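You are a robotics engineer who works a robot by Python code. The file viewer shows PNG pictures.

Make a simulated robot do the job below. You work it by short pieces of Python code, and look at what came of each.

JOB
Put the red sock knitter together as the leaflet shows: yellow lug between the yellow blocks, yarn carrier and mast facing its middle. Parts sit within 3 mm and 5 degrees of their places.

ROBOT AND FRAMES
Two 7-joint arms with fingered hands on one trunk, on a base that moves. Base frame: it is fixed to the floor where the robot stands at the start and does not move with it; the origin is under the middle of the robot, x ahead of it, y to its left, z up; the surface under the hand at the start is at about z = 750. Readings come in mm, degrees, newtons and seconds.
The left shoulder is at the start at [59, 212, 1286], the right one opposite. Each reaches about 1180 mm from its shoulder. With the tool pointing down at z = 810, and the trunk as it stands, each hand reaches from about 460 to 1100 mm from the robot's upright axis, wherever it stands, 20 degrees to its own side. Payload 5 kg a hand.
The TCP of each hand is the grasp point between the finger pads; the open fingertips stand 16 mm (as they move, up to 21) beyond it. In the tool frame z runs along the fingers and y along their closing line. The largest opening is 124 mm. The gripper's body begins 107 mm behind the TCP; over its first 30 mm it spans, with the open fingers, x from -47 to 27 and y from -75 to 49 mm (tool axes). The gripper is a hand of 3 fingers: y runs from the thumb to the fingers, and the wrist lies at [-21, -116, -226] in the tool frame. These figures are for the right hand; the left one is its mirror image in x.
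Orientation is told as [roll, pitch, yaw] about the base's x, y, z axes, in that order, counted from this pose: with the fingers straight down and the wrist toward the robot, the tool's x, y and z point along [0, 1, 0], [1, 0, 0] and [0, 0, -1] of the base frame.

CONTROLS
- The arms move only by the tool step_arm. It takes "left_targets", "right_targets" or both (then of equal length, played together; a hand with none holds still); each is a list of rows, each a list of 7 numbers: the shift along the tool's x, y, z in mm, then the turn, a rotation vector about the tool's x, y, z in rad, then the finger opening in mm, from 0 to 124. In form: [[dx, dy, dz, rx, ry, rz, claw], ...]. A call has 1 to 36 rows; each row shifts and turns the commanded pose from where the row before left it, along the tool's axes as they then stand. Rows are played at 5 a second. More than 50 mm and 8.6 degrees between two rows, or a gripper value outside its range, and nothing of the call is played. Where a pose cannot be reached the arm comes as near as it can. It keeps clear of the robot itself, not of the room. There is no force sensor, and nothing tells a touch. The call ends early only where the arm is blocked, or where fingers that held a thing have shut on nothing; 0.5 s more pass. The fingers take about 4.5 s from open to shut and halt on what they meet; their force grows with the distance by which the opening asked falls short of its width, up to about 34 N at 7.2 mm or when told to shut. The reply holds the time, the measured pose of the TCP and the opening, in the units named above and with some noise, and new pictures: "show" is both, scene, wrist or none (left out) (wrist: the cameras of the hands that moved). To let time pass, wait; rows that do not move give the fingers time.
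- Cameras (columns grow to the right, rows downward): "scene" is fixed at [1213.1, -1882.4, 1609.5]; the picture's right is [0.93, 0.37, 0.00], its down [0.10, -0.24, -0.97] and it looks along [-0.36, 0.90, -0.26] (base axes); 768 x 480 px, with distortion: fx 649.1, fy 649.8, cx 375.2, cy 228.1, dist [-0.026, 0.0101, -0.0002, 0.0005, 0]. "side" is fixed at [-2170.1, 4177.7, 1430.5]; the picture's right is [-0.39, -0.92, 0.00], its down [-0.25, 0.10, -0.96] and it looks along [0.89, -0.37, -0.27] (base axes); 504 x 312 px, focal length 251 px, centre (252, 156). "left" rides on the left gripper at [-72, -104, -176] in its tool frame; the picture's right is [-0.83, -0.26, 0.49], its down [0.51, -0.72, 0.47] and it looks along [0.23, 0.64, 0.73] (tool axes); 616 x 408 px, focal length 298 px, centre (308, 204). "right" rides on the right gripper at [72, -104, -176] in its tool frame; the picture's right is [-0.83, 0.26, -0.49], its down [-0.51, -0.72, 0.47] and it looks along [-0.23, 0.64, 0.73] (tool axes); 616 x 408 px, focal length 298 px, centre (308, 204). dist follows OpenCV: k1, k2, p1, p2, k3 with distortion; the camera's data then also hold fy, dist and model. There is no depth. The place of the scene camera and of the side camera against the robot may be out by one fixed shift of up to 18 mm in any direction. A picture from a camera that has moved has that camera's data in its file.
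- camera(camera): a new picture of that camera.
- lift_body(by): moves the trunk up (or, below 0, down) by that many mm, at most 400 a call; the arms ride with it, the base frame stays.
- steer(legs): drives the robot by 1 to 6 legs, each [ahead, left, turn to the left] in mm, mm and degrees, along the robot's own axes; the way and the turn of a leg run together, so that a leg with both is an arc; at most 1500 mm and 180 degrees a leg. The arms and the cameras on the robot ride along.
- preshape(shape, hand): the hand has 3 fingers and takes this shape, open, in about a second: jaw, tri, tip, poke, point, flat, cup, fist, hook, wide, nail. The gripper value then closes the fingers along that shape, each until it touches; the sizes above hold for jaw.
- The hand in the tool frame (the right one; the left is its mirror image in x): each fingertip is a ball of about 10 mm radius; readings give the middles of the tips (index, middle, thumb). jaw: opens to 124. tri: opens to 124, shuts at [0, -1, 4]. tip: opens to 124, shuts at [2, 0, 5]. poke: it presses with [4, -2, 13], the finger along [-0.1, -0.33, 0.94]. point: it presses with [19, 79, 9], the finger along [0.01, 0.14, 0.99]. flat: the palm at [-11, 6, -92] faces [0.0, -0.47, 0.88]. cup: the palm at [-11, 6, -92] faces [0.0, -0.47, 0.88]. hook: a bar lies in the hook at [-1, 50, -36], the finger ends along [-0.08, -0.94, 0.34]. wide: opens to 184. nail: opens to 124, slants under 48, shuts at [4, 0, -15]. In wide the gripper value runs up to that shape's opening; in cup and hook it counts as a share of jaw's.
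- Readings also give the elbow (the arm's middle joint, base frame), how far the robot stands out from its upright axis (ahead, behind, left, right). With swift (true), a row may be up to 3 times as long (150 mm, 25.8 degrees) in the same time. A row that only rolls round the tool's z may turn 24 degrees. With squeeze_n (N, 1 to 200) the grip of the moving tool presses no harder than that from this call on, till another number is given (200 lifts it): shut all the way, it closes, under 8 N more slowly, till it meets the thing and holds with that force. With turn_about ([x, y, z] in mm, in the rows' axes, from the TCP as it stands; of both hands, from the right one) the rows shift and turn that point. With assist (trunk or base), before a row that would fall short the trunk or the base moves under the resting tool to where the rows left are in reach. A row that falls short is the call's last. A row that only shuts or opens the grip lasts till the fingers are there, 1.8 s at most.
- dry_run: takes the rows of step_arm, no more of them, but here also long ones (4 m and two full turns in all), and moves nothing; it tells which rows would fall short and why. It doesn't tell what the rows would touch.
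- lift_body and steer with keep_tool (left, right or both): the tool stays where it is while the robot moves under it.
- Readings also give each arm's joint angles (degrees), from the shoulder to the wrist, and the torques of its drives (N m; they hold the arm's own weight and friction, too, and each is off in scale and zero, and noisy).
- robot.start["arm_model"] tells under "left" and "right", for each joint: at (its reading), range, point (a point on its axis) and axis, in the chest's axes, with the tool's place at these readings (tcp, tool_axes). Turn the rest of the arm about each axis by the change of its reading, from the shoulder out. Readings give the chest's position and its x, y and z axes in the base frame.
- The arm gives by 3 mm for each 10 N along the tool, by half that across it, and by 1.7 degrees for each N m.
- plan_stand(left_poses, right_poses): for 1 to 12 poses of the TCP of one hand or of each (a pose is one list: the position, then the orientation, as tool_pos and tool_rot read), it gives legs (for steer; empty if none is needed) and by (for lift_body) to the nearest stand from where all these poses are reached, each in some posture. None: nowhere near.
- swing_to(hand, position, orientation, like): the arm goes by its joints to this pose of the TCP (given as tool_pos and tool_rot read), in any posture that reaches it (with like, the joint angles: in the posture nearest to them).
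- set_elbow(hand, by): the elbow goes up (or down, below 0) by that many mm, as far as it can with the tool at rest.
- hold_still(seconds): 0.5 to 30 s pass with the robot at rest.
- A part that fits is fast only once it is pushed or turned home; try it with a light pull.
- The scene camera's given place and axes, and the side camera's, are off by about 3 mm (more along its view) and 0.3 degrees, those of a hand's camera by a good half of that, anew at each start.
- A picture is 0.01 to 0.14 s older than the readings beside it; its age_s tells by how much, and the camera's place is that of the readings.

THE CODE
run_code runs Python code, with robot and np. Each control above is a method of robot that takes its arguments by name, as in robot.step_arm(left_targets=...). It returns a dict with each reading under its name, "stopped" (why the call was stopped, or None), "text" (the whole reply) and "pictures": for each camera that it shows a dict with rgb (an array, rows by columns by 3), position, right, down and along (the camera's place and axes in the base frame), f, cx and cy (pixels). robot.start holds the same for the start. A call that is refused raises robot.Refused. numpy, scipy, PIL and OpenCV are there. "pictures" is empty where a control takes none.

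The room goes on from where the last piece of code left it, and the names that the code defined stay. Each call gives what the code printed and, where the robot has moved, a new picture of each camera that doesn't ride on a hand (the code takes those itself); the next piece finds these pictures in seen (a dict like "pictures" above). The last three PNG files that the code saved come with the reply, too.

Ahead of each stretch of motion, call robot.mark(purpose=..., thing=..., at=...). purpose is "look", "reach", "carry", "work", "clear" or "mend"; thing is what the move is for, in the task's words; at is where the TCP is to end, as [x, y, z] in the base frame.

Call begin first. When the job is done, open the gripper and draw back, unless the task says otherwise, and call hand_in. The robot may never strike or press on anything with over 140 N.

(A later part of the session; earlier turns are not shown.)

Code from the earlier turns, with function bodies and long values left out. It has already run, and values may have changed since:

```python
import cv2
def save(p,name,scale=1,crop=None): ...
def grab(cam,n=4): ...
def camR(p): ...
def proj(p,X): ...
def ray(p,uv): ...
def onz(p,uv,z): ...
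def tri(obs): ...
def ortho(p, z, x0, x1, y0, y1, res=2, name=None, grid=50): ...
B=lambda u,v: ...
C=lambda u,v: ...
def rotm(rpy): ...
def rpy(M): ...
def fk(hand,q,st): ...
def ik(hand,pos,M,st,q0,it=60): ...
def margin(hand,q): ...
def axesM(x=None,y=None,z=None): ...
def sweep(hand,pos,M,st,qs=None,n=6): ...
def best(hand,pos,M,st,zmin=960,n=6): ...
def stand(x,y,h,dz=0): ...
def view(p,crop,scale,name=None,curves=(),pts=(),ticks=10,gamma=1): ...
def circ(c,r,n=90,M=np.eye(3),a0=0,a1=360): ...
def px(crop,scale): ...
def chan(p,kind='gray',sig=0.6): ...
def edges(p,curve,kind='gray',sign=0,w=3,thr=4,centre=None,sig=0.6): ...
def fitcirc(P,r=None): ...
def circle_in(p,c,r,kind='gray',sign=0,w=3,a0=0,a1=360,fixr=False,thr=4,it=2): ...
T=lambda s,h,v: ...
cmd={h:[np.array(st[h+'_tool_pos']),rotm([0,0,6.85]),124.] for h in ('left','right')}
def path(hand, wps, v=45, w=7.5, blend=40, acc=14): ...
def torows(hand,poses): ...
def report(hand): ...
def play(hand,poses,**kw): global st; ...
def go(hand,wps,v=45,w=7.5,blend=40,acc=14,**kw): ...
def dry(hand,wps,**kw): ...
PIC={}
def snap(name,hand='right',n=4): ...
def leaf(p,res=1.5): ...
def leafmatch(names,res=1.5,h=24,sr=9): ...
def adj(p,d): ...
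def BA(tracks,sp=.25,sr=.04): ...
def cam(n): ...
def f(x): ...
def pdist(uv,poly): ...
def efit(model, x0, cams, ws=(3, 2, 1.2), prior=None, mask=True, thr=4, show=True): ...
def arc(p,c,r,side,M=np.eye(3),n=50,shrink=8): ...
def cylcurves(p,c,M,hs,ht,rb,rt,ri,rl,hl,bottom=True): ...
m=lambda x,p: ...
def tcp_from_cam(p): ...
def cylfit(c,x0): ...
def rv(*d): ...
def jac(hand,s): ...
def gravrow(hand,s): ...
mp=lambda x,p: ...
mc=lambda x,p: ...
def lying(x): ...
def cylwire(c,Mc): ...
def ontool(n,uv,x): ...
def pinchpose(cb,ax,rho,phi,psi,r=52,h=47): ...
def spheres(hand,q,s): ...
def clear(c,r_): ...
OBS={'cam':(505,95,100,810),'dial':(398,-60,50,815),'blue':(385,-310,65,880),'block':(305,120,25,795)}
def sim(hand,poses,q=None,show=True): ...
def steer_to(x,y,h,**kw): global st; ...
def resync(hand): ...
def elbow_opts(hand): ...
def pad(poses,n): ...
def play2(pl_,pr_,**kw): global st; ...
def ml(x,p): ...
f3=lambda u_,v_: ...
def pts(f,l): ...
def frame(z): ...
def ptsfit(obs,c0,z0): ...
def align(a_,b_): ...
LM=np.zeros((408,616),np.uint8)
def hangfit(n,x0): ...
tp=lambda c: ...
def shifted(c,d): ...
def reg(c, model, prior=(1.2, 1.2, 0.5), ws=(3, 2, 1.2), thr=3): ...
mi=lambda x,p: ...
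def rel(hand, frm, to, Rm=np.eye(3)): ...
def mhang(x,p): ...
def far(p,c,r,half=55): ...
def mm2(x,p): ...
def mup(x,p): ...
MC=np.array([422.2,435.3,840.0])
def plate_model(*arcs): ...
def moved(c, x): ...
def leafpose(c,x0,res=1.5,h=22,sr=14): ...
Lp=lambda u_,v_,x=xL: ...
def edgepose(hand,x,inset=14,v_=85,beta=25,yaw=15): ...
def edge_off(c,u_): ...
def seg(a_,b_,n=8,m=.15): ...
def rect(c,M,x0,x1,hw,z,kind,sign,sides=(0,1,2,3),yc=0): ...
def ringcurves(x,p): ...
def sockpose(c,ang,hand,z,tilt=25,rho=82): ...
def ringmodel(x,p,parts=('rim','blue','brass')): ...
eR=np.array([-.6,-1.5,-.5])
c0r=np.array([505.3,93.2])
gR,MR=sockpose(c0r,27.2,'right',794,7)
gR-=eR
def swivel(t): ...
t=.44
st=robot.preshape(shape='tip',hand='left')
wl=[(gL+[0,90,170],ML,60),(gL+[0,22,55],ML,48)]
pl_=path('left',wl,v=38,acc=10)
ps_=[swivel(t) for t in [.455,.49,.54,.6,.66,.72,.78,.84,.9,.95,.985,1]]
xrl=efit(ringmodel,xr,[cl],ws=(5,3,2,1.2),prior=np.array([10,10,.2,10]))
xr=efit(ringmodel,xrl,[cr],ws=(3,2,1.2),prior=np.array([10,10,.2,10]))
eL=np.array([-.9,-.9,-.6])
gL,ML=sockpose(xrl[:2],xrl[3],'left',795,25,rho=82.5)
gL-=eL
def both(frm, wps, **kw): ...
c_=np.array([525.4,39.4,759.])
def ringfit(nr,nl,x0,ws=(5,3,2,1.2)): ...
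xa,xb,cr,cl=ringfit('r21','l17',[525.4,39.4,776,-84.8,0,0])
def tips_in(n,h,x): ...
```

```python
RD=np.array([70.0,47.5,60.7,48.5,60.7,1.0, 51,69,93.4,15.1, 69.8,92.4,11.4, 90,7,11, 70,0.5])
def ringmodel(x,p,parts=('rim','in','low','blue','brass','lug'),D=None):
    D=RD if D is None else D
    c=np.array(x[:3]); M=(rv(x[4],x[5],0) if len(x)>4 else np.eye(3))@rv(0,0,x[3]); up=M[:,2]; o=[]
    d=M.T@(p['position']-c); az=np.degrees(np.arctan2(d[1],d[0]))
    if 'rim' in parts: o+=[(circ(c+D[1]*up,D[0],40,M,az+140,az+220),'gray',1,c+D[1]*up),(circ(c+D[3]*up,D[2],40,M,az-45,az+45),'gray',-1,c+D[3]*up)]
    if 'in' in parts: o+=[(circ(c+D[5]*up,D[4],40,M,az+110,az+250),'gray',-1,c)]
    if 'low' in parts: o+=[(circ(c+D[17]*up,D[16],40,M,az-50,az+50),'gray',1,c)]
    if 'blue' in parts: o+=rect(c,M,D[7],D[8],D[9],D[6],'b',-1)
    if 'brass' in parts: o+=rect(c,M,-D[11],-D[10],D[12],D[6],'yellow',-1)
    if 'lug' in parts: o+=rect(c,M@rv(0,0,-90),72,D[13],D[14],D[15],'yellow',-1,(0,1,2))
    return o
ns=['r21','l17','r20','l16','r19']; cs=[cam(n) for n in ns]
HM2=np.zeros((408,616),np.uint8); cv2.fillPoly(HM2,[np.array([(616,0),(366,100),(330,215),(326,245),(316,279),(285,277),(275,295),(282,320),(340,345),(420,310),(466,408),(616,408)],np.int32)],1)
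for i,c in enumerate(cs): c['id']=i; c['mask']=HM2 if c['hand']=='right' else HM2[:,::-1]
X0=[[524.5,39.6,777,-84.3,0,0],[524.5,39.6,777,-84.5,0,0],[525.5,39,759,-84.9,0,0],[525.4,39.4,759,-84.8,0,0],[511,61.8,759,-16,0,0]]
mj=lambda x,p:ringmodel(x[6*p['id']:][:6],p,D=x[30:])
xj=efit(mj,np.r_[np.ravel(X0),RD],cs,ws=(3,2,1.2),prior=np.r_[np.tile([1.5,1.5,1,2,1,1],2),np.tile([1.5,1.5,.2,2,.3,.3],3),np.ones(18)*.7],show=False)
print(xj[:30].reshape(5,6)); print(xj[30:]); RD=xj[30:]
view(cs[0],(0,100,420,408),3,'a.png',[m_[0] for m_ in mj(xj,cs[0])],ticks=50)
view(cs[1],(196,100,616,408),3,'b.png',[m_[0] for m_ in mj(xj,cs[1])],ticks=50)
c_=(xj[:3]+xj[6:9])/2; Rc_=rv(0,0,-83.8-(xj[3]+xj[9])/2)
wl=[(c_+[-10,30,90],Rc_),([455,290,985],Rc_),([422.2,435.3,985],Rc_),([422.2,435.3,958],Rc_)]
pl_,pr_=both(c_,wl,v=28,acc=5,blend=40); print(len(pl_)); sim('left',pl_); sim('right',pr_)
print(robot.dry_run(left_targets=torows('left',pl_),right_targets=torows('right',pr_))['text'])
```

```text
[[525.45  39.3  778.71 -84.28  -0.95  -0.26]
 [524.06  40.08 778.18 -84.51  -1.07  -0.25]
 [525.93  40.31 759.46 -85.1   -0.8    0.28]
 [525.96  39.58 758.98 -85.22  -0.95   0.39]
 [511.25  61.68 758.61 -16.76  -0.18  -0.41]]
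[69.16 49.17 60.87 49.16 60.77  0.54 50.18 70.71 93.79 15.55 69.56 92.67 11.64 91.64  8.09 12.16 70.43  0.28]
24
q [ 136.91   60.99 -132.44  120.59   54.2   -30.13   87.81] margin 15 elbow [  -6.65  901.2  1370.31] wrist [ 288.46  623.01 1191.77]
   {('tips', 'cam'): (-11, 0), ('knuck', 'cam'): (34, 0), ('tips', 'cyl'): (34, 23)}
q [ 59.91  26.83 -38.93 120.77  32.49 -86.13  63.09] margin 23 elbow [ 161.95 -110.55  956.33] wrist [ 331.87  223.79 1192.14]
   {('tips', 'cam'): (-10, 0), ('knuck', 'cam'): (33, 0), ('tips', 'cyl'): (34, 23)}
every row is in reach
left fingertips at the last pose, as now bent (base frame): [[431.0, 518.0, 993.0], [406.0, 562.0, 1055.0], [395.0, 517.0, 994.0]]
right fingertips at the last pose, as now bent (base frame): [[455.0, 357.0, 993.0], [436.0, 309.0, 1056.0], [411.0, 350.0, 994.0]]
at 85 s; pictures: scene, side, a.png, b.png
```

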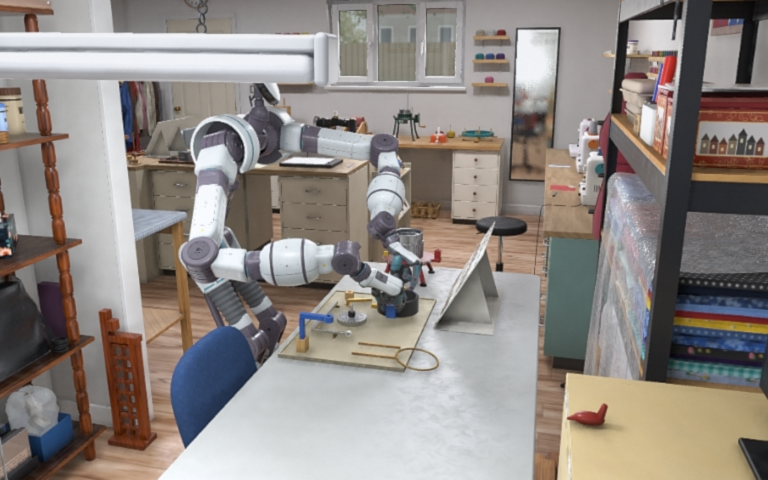

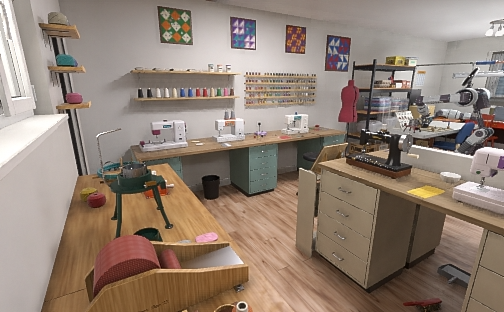

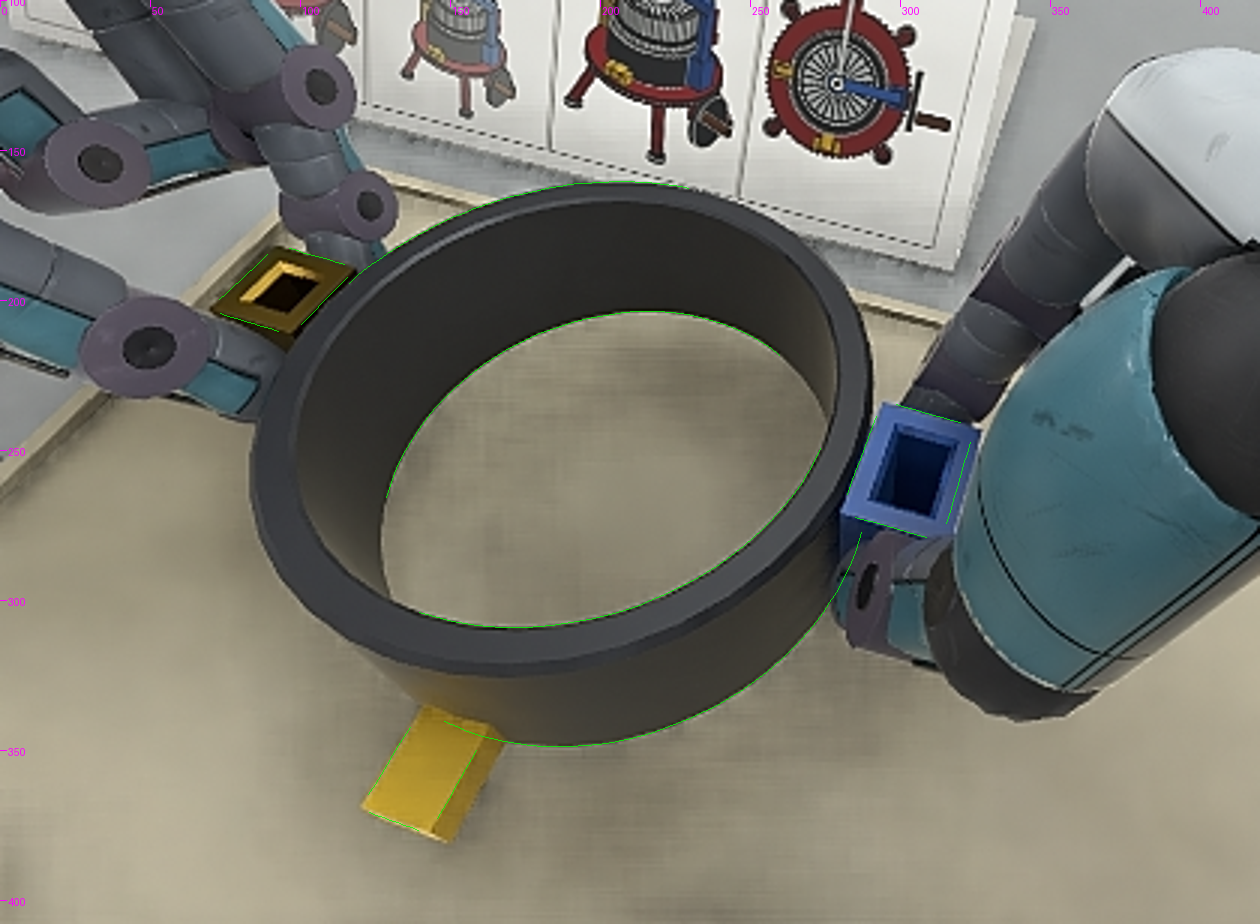

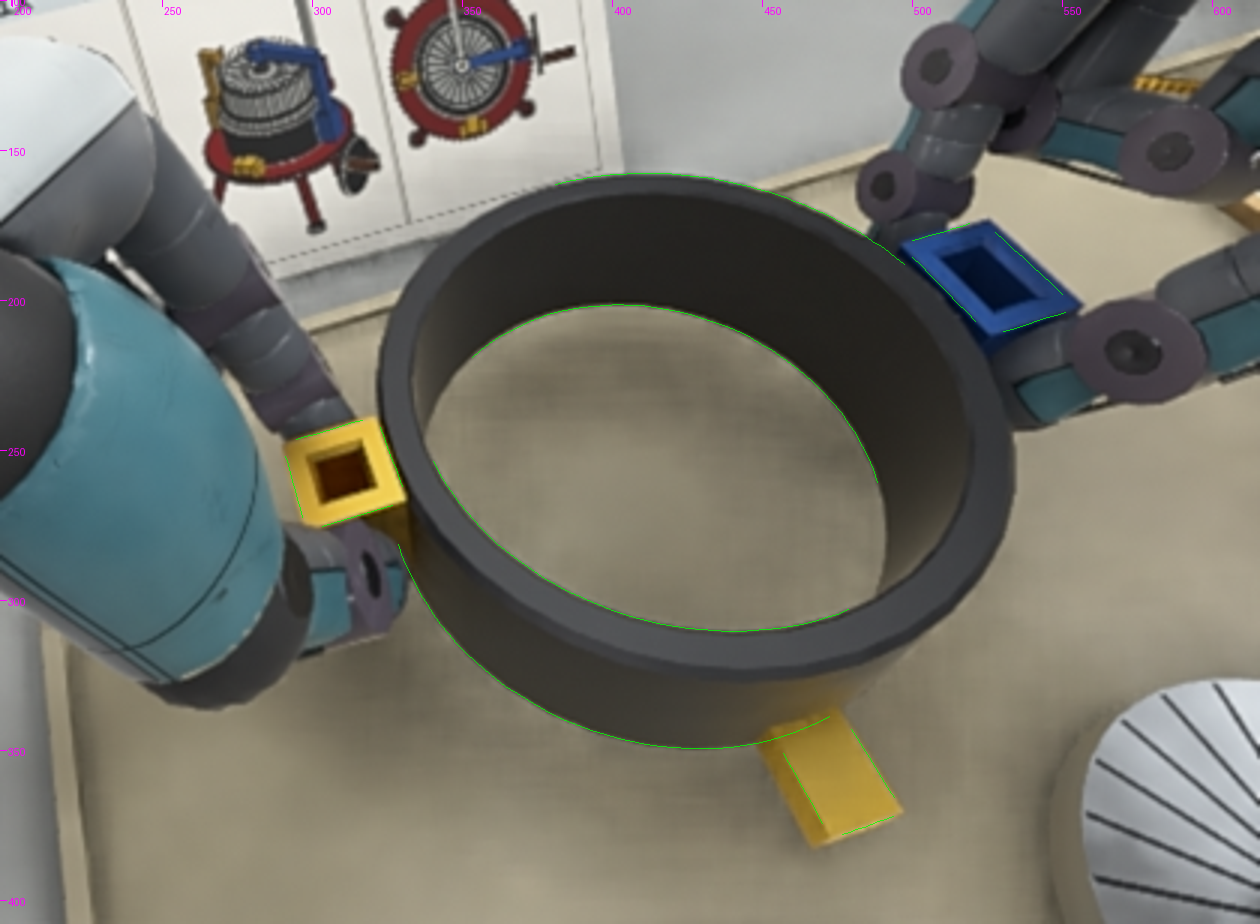

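```python
Rc_=Rc_@rv(1.0,.25,0)
wl=[(c_+[-10,30,90],Rc_),([455,290,985],Rc_),([422.2,435.3,985],Rc_),([422.2,435.3,958],Rc_)]
play2(*both(c_,wl,v=28,acc=5,blend=40))
del OBS['cam']
def pair(nr,nl):
    snap(nr); snap(nl,'left'); cr=cam(nr); cl=cam(nl); cr['mask']=HM2; cl['mask']=HM2[:,::-1]; return cr,cl
cr,cl=pair('r22','l18'); pri=np.array([3,3,3,2,2,2])
xa=efit(ringmodel,[422.2,435.3,958,-83.8,0,0],[cr],ws=(5,3,2,1.2),prior=pri); xb=efit(ringmodel,[422.2,435.3,958,-83.8,0,0],[cl],ws=(5,3,2,1.2),prior=pri)
Rm_=rv(0,0,6.2)
def blocks(): return rect(MC,Rm_,-94,-75.7,5.4,12,'yellow',-1,yc=14)+rect(MC,Rm_,-94,-75.7,5.4,12,'yellow',-1,yc=-14)
cv=[circ(MC,97.3),circ(MC+[0,0,95.6],56.8)]+[b_[0] for b_ in blocks()]
view(cr,(0,100,420,408),3,'a.png',[m_[0] for m_ in ringmodel(xa,cr)]+cv,ticks=50)
view(cl,(196,100,616,408),3,'b.png',[m_[0] for m_ in ringmodel(xb,cl)]+cv,ticks=50)
```

```text
left t 90.0 stopped None pos [415.7 518.5 999.2] err [ 0.32 -1.41  1.33] rot [-23.9, 0.2, 5.7] roterr [ 0.08  0.05 -0.08] w 15.8
   tips [[-2.9, 15.4, 5.0], [13.1, -3.9, -70.3], [-1.2, -20.2, 3.5]] q [130.1, 63.3, -122.9, 120.8, 56.8, -35.4, 82.3] elbow [-13.5, 909.6, 1338.2] tau [31.03, -7.58, 20.39, -1.5, -0.87, 0.89, 0.11]
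right t 90.0 stopped None pos [433.5 350.4 996.7] err [-0.02 -0.25  1.46] rot [26.1, 0.4, 6.7] roterr [ 0.05  0.27 -0.09] w 22.0
   tips [[2.7, 20.7, 5.1], [-13.0, -3.7, -70.6], [1.8, -22.9, 3.1]] q [59.5, 27.0, -38.2, 120.7, 33.3, -85.6, 63.3] elbow [159.6, -111.6, 954.4] tau [47.18, 2.95, 11.51, 15.9, -0.62, 1.63, 0.14]
fit [424.15 435.39 957.09 -83.37   0.36  -0.12] +- [0.05 0.08 0.1  0.05 0.05 0.05]
    [(32, -0.1, 0.15), (39, -0.02, 0.11), (40, 0.11, 0.11), (24, 0.12, 0.17), (6, 0.17, 0.25), (5, -0.93, 0.93), (7, 0.07, 0.07), (7, -0.08, 0.12), (7, 0.18, 0.28), (8, 0.25, 0.25), (8, 0.37, 0.37), (8, 0.05, 0.15), (8, 0.07, 0.12), (8, 0.16, 0.25), (2, 0.33, 0.33)]
fit [422.34 436.61 956.54 -83.61   0.    -0.04] +- [0.06 0.07 0.1  0.05 0.06 0.05]
    [(33, 0.09, 0.18), (32, -0.01, 0.1), (39, -0.14, 0.2), (24, -0.13, 0.22), (8, -0.01, 0.05), (8, 0.35, 0.35), (5, -0.3, 0.3), (8, -0.06, 0.06), (8, 0.37, 0.37), (8, -0.14, 0.14), (8, 0.03, 0.08), (7, 0.58, 0.58), 0, (8, -0.31, 0.31), (8, -0.06, 0.2)]
at 90 s; pictures: scene, side, a.png, b.png
```

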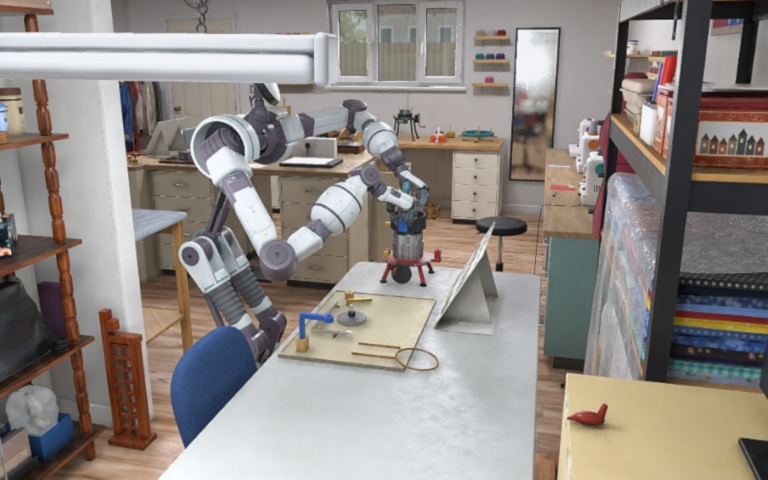

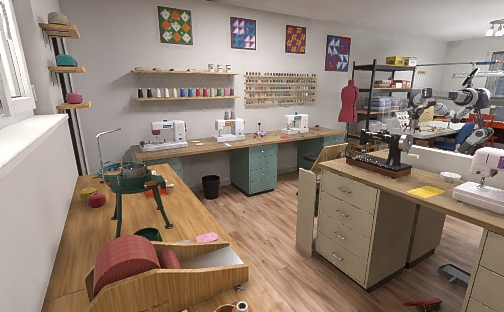

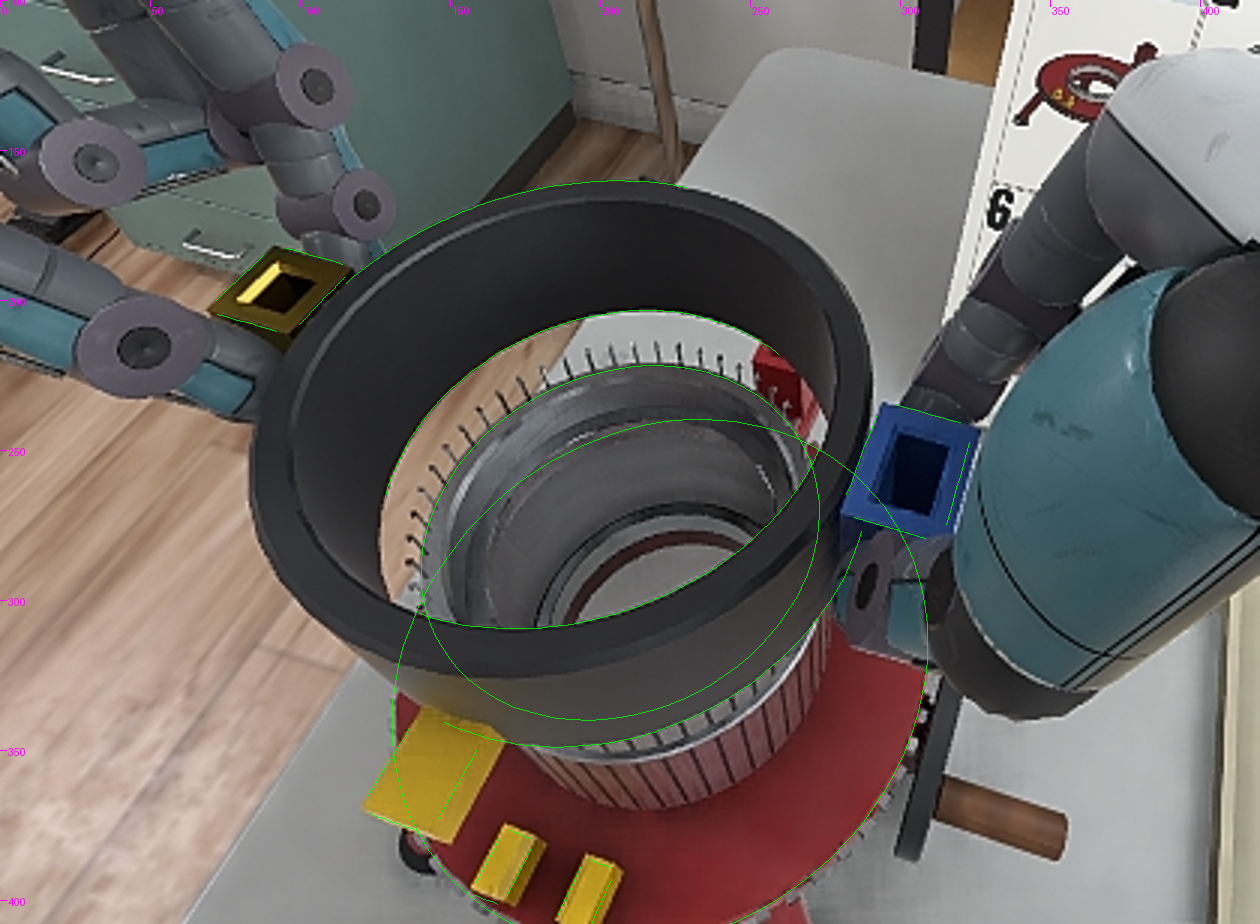

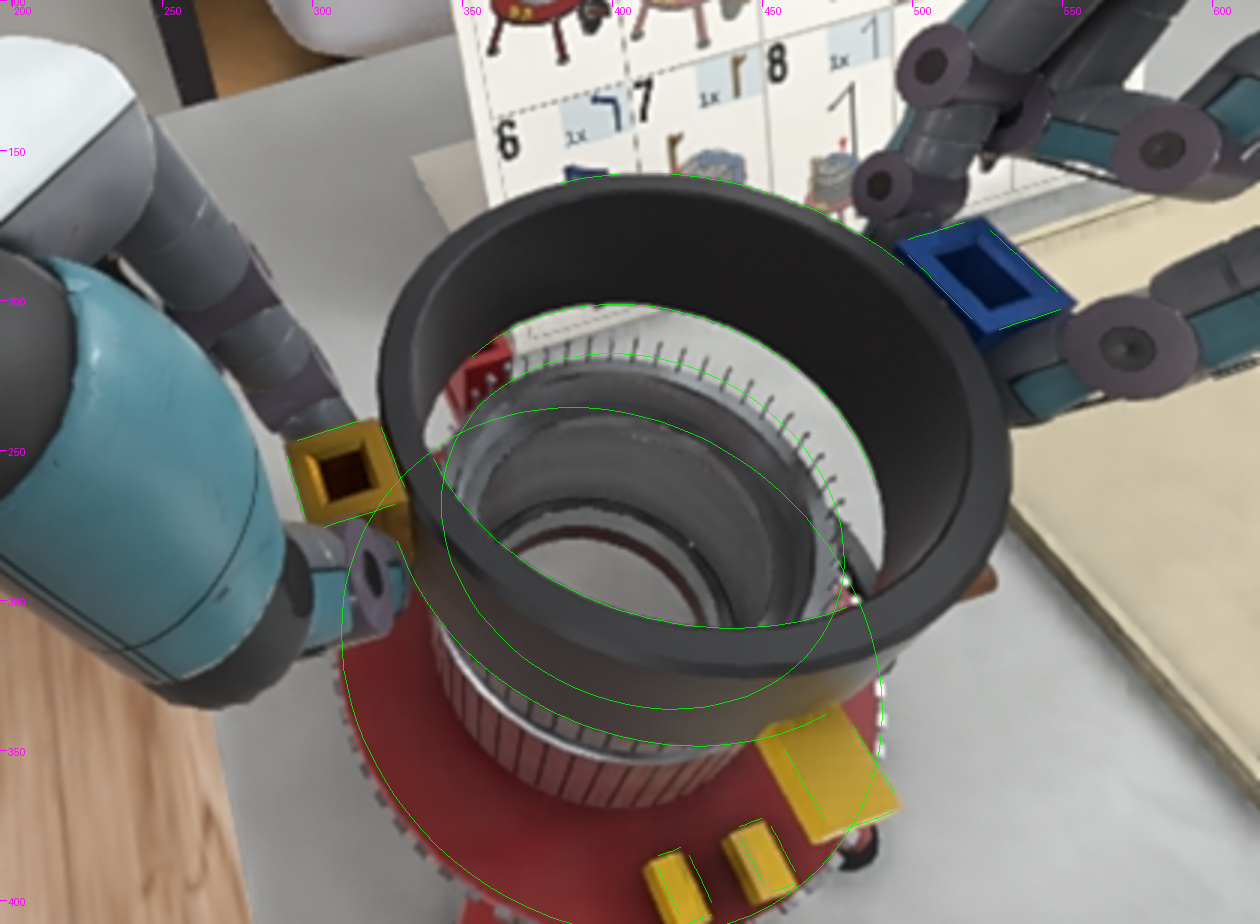

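```python
play2(*both([423.8,435.7,957],[([422.2,435.3,951],rv(-.15,0,-.25)),([422.2,435.3,905],None)],v=10,acc=5,blend=0))
cr,cl=pair('r23','l19')
def ringmodel2(x,p): return ringmodel(x,p,('low','blue','brass','lug'))+[ringmodel(x,p,('rim',))[1]]
def cyltop(x,p):
    c=np.array([x[0],x[1],x[2]+95.6]); d=p['position']-c; az=np.degrees(np.arctan2(d[1],d[0]))
    return [(circ(c,56.8,50,a0=az-55,a1=az+55),'gray',0,c),(circ(c,56.8,60,a0=az+95,a1=az+265),'gray',0,c)]
for c,nm,crop in ((cr,'a.png',(40,140,340,408)),(cl,'b.png',(276,140,576,408))):
    xa=efit(ringmodel2,[422.2,435.3,905,-83.8,0,0],[c],ws=(4,3,2,1.2),prior=np.array([2,2,.7,1,.3,.3])); xc=efit(cyltop,MC+[0,0,.5],[c],ws=(3,2,1.2),prior=np.array([2,2,.3]))
    print('ring - cylinder',xa[:3]-xc)
    view(c,crop,4.5,nm,[m_[0] for m_ in ringmodel2(xa,c)+cyltop(xc,c)+blocks()],ticks=50,gamma=.8)
```

```text
left t 91.7 stopped None pos [413.5 519.1 944.4] err [-0.65 -0.55 -1.25] rot [-23.9, 0.3, 5.7] roterr [0.22 0.15 0.17] w 15.8
   tips [[-2.9, 15.4, 5.0], [13.1, -3.9, -70.3], [-1.2, -20.2, 3.5]] q [124.2, 62.5, -122.7, 119.4, 48.5, -33.0, 87.2] elbow [-3.0, 906.6, 1314.4] tau [32.64, -5.59, 21.31, 0.16, -0.62, 1.45, 0.14]
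right t 91.7 stopped None pos [431.9 351.1 943.6] err [0.35 0.79 0.14] rot [25.9, 0.5, 6.5] roterr [-0.01  0.34 -0.04] w 22.0
   tips [[2.2, 20.8, 5.1], [-13.0, -3.7, -70.6], [0.8, -23.3, 2.3]] q [55.7, 27.9, -40.0, 119.4, 30.3, -80.4, 62.8] elbow [133.7, -122.8, 935.7] tau [46.58, 2.8, 11.91, 18.63, -0.16, 2.32, 0.15]
fit [420.83 434.83 904.58 -83.8    0.02  -0.14] +- [0.06 0.11 0.16 0.06 0.08 0.11]
    [(24, -0.07, 0.2), (6, -0.02, 0.13), (3, -1.02, 1.02), (7, 0.08, 0.12), (7, 0.01, 0.11), (6, 0.15, 0.15), (8, 0.14, 0.2), (8, 0.2, 0.2), (8, -0.05, 0.11), (8, -0.01, 0.01), (8, 0.18, 0.18), 0, (33, 0.02, 0.1)]
fit [422.38 435.83 840.78] +- [0.08 0.09 0.13]
    [(30, 0.01, 0.28), (49, -0.03, 0.14)]
ring - cylinder [-1.55 -1.   63.81]
fit [422.03 436.22 904.92 -83.89  -0.27  -0.19] +- [0.07 0.11 0.17 0.07 0.11 0.11]
    [(16, 0.1, 0.2), (8, -0.1, 0.1), (8, 0.1, 0.1), (5, -0.3, 0.3), (8, -0.0, 0.0), (8, 0.5, 0.5), (8, -0.1, 0.1), (8, -0.0, 0.0), (2, 0.6, 0.6), 0, (7, -0.01, 0.11), (8, -0.11, 0.11), (34, -0.19, 0.25)]
fit [423.23 437.08 841.5 ] +- [0.08 0.09 0.13]
    [(23, -0.14, 0.24), (48, -0.06, 0.15)]
ring - cylinder [-1.2  -0.86 63.42]
at 92 s; pictures: scene, side, a.png, b.png
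```

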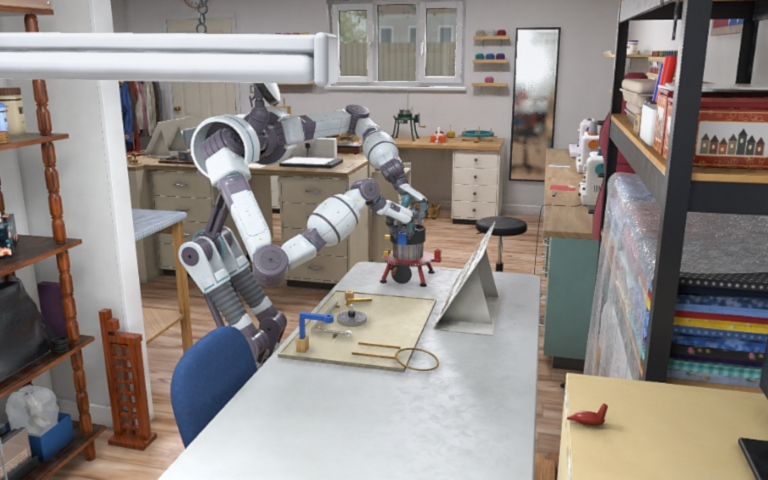

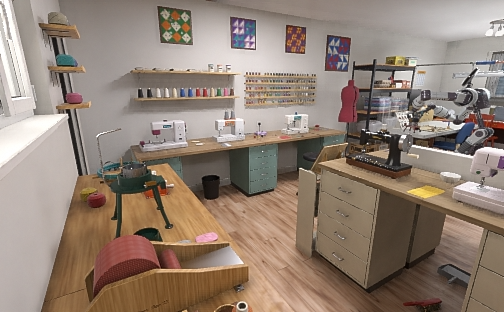

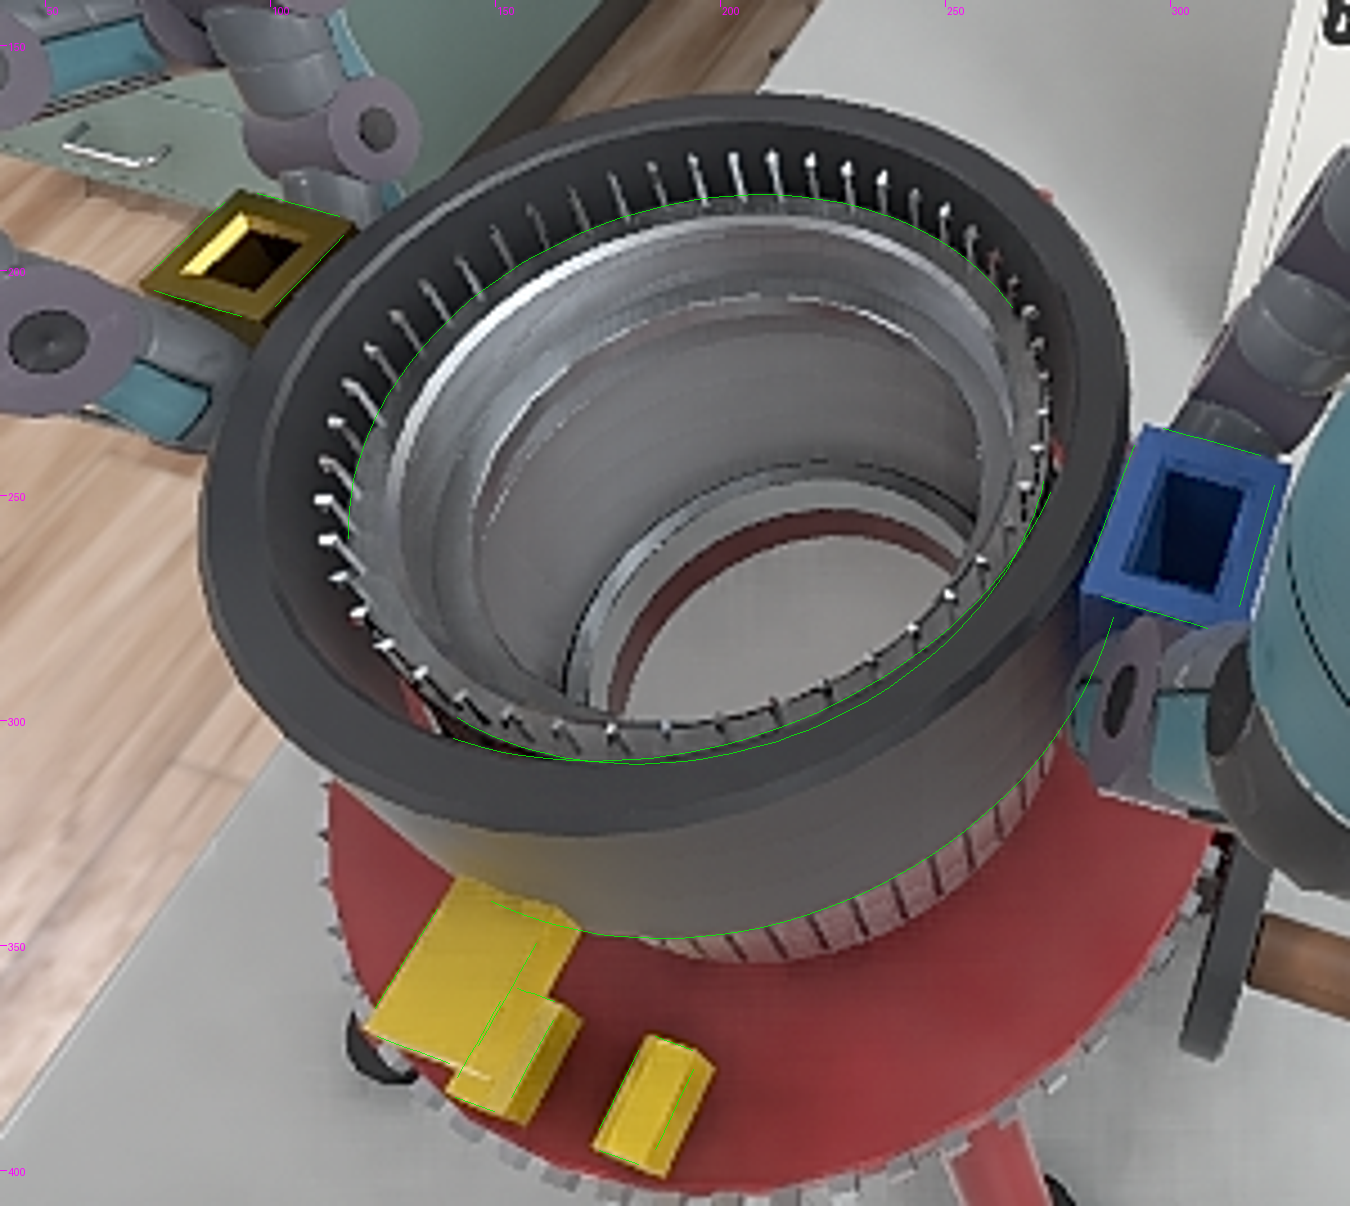

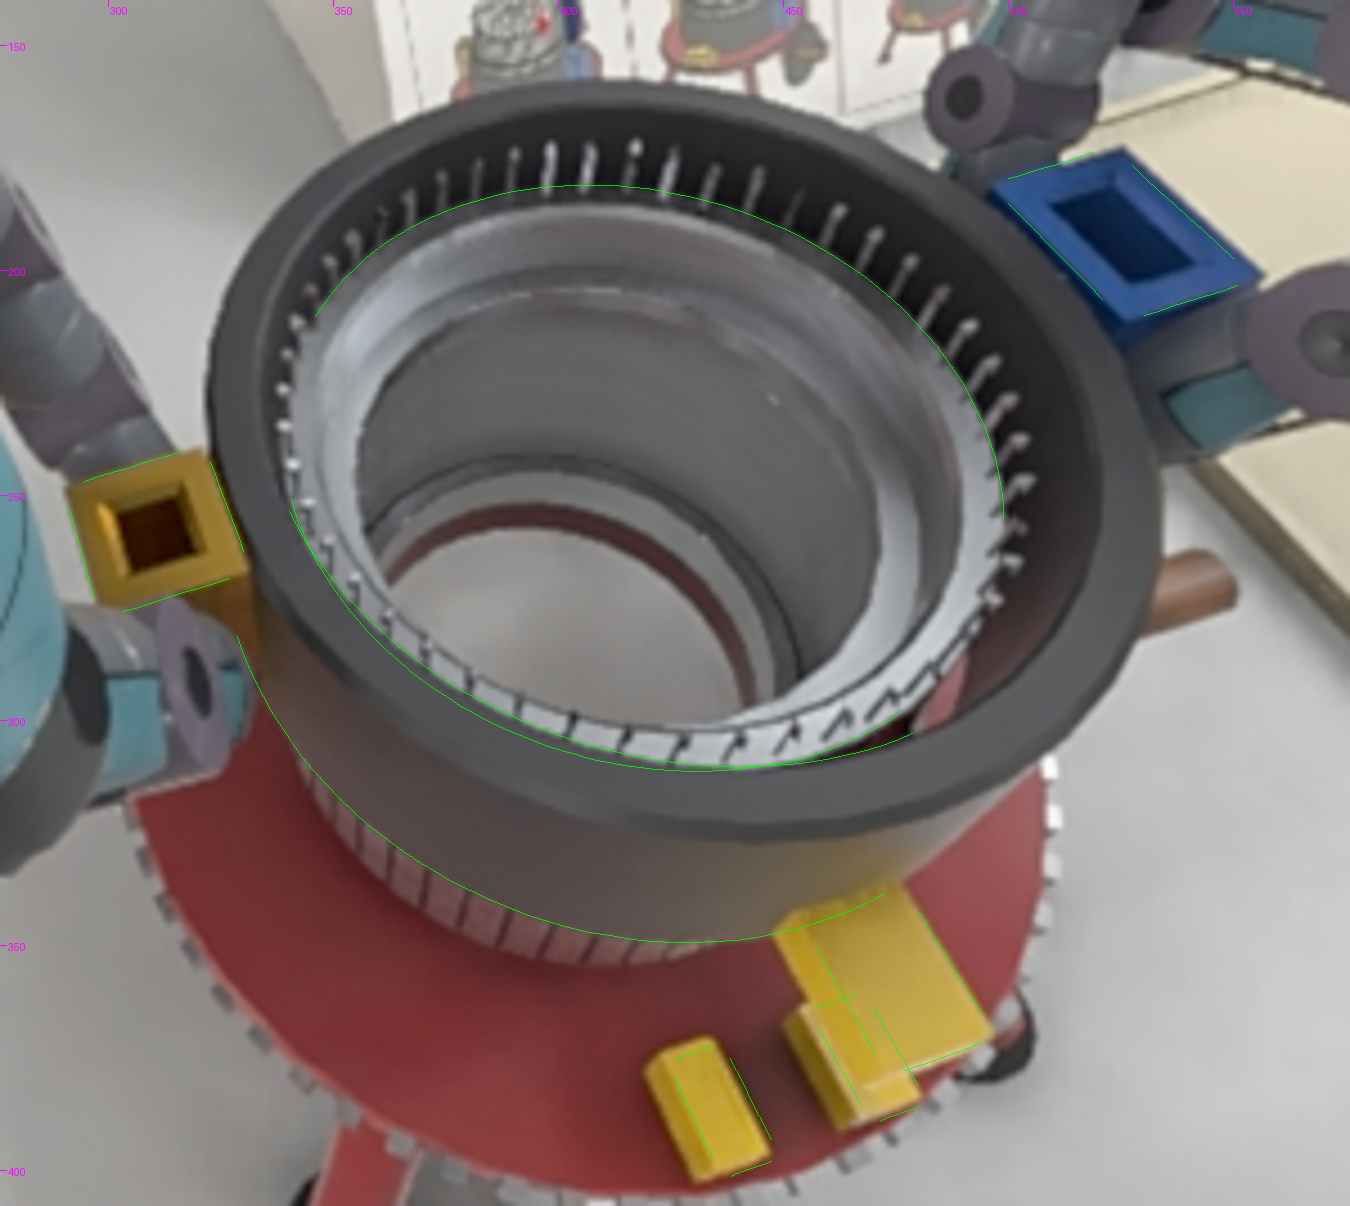

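```python
play2(*both([421,434.5,904.5],[([422.2,435.3,903],None),([422.2,435.3,893],None)],v=2.5,acc=2.5,blend=0))
cr,cl=pair('r24','l20')
def ringcheck(z,parts=('low','blue','brass','lug')):
    out=[]
    for c,nm,crop in ((cr,'a.png',(40,140,340,408)),(cl,'b.png',(276,140,576,408))):
        mm=lambda x,p:ringmodel(x,p,parts)
        xa=efit(mm,[422.2,435.3,z,-83.8,0,0],[c],ws=(4,3,2,1.2),prior=np.array([2,2,.7,1,.3,.3]),show=False); xc=efit(cyltop,MC+[0,0,.8],[c],ws=(3,2,1.2),prior=np.array([2,2,.3]),show=False)
        print(xa,xc,'ring - cylinder',xa[:3]-xc); out.append((xa,xc))
        view(c,crop,4.5,nm,[m_[0] for m_ in mm(xa,c)+cyltop(xc,c)],ticks=50,gamma=.8)
    return out
ringcheck(893);
```

```text
left t 93.2 stopped None pos [415.5 521.2 933.2] err [ 0.15  0.75 -0.95] rot [-23.9, 0.1, 5.4] roterr [ 0.24 -0.05 -0.13] w 15.8
   tips [[-2.9, 15.4, 5.0], [13.1, -3.9, -70.3], [-1.2, -20.2, 3.5]] q [123.7, 61.9, -123.8, 118.6, 47.0, -31.6, 88.1] elbow [-1.3, 904.5, 1314.1] tau [31.6, -5.1, 20.35, -1.43, -0.85, 0.66, 0.1]
right t 93.2 stopped None pos [433.5 349.7 931.9] err [ 0.75 -1.41 -0.06] rot [26.0, 0.4, 6.7] roterr [0.1  0.26 0.16] w 22.0
   tips [[2.2, 20.8, 5.1], [-13.0, -3.7, -70.6], [1.6, -24.1, 3.0]] q [54.8, 28.0, -40.2, 118.6, 29.7, -79.0, 62.4] elbow [132.8, -123.5, 932.9] tau [46.89, 2.65, 11.38, 17.18, -0.68, 1.54, 0.06]
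[421.85 435.87 892.9  -83.6    0.19  -0.02] [422.26 436.33 840.63] ring - cylinder [-0.42 -0.46 52.27]
[422.37 435.33 892.34 -83.84  -0.16   0.02] [422.16 436.79 841.26] ring - cylinder [ 0.2  -1.46 51.08]
at 93 s; pictures: scene, side, a.png, b.png
```

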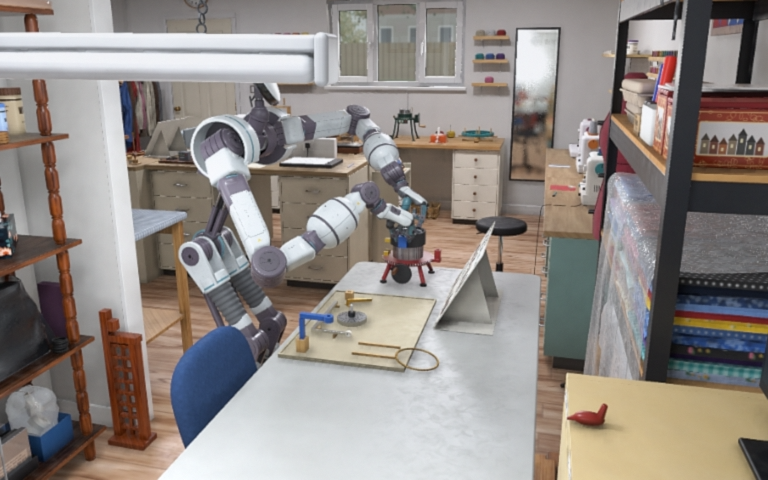

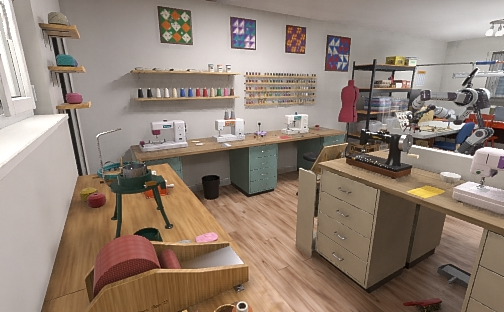

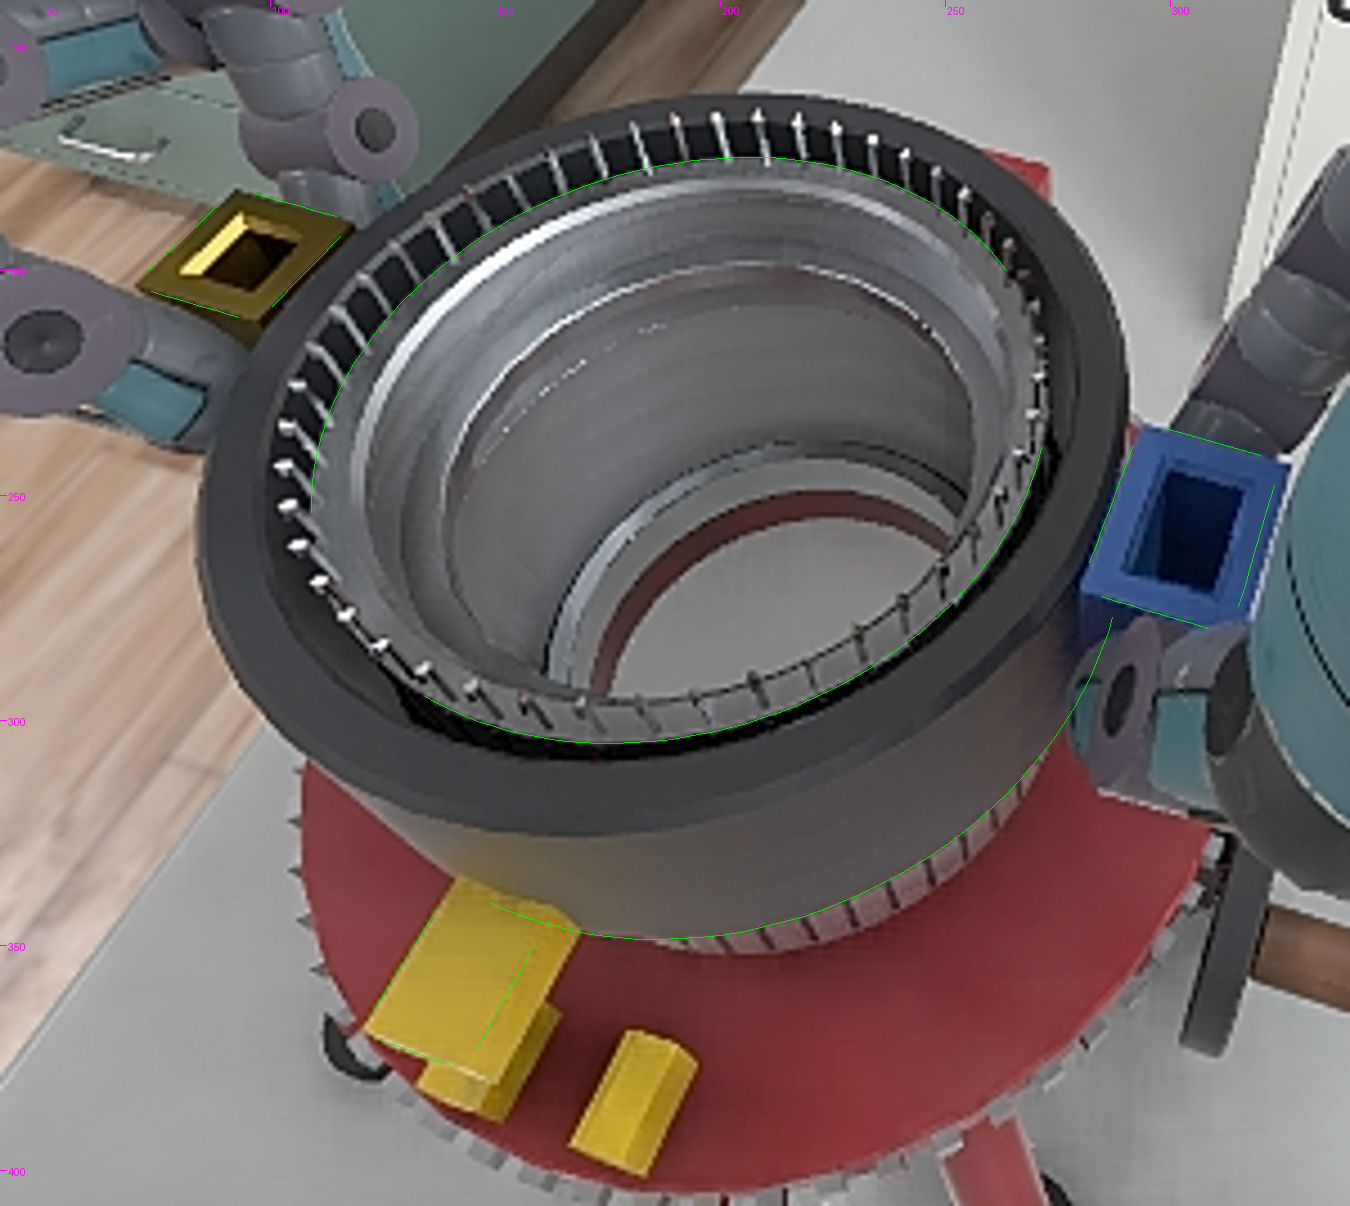

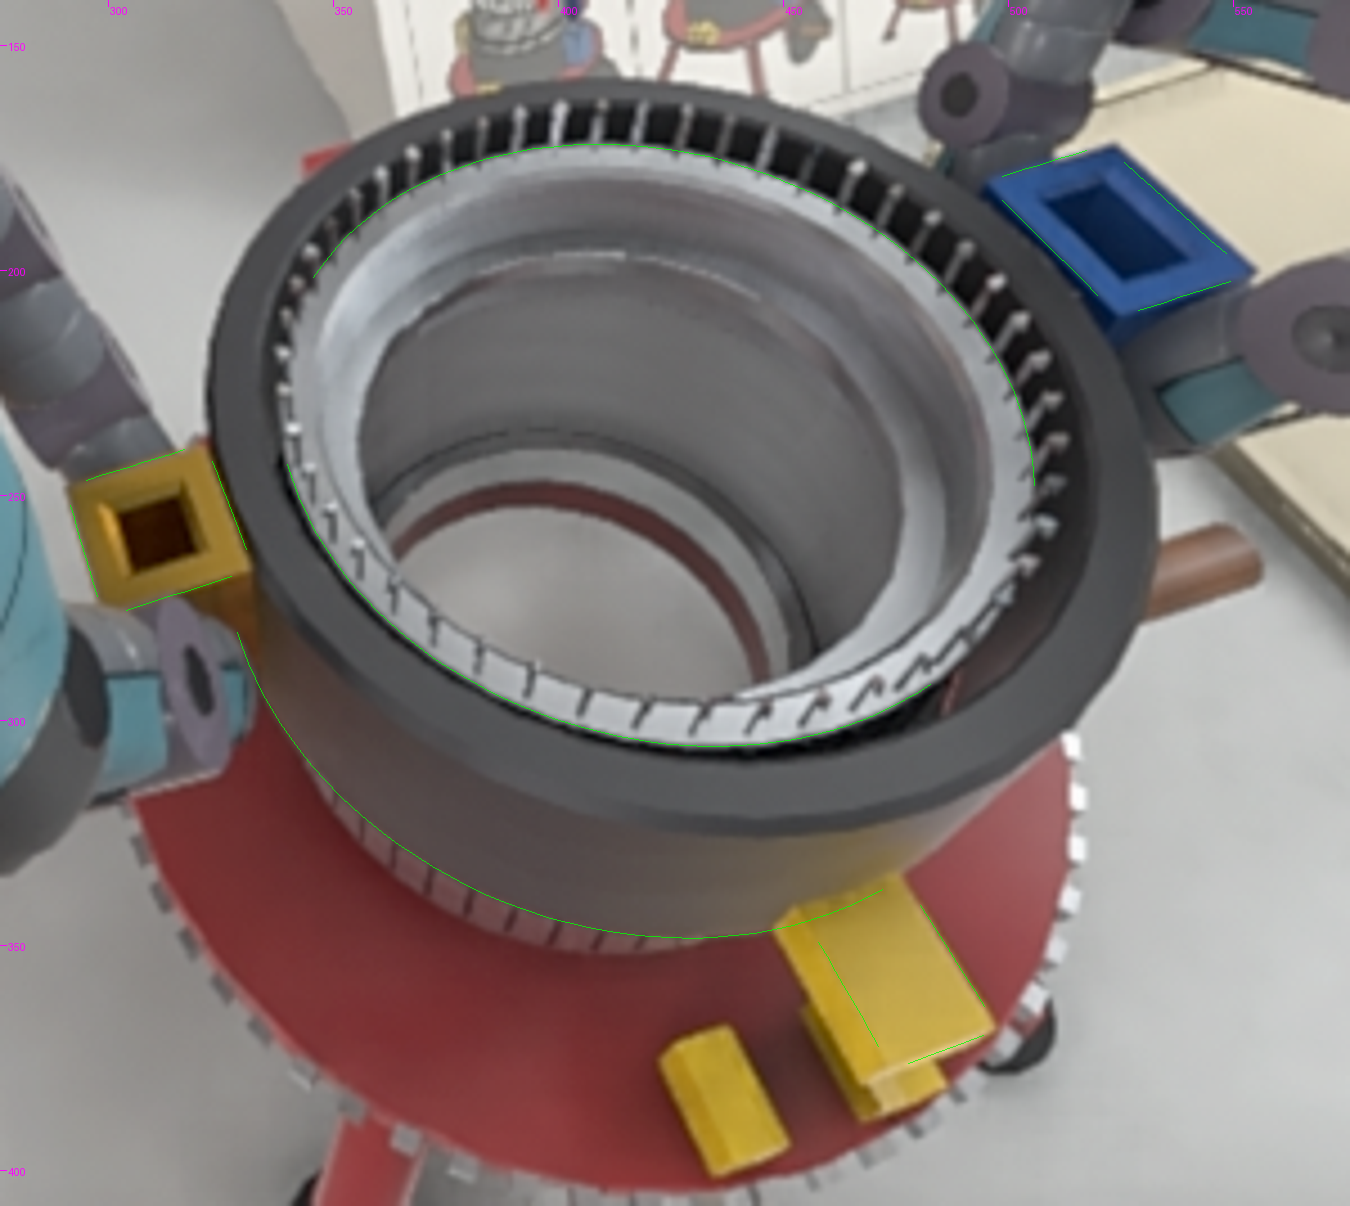

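```python
play2(*both([422.2,435.3,892.6],[([422.3,435.9,856],None)],v=7,acc=3.5,blend=0))
cr,cl=pair('r25','l21'); ringcheck(856,('low','lug','blue'));
view(cr,(90,310,200,400),8,'a.png',gamma=1.2); view(cl,(416,310,526,400),8,'b.png',gamma=1.2); view(cr,(40,100,340,408),3.5,'c.png')
```

```text
left t 95.1 stopped None pos [414.9 521.  897.8] err [-0.55 -0.05  0.25] rot [-23.9, 0.2, 5.4] roterr [ 0.23  0.05 -0.13] w 15.8
   tips [[-2.9, 15.4, 5.0], [13.1, -3.9, -70.3], [-1.2, -20.2, 3.5]] q [118.3, 61.4, -122.0, 116.8, 41.9, -30.5, 90.7] elbow [9.7, 902.1, 1291.2] tau [32.59, -2.57, 20.63, 0.69, -0.71, 0.88, 0.13]
right t 95.1 stopped None pos [432.5 351.7 894.9] err [-0.35 -0.01 -0.46] rot [26.0, 0.5, 6.7] roterr [0.09 0.35 0.16] w 22.0
   tips [[2.2, 20.8, 5.1], [-13.0, -3.7, -70.6], [1.7, -23.1, 3.4]] q [52.1, 28.0, -41.0, 116.7, 27.5, -75.2, 61.5] elbow [114.0, -125.8, 919.3] tau [44.98, 3.2, 11.66, 19.21, -0.56, 1.76, 0.0]
[422.01 435.58 856.46 -84.21  -0.06   0.04] [421.52 435.09 841.42] ring - cylinder [ 0.49  0.49 15.05]
[422.35 437.48 856.41 -83.65  -0.19  -0.04] [422.47 437.62 842.  ] ring - cylinder [-0.12 -0.14 14.42]
at 95 s; pictures: scene, side, a.png, b.png, c.png
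```

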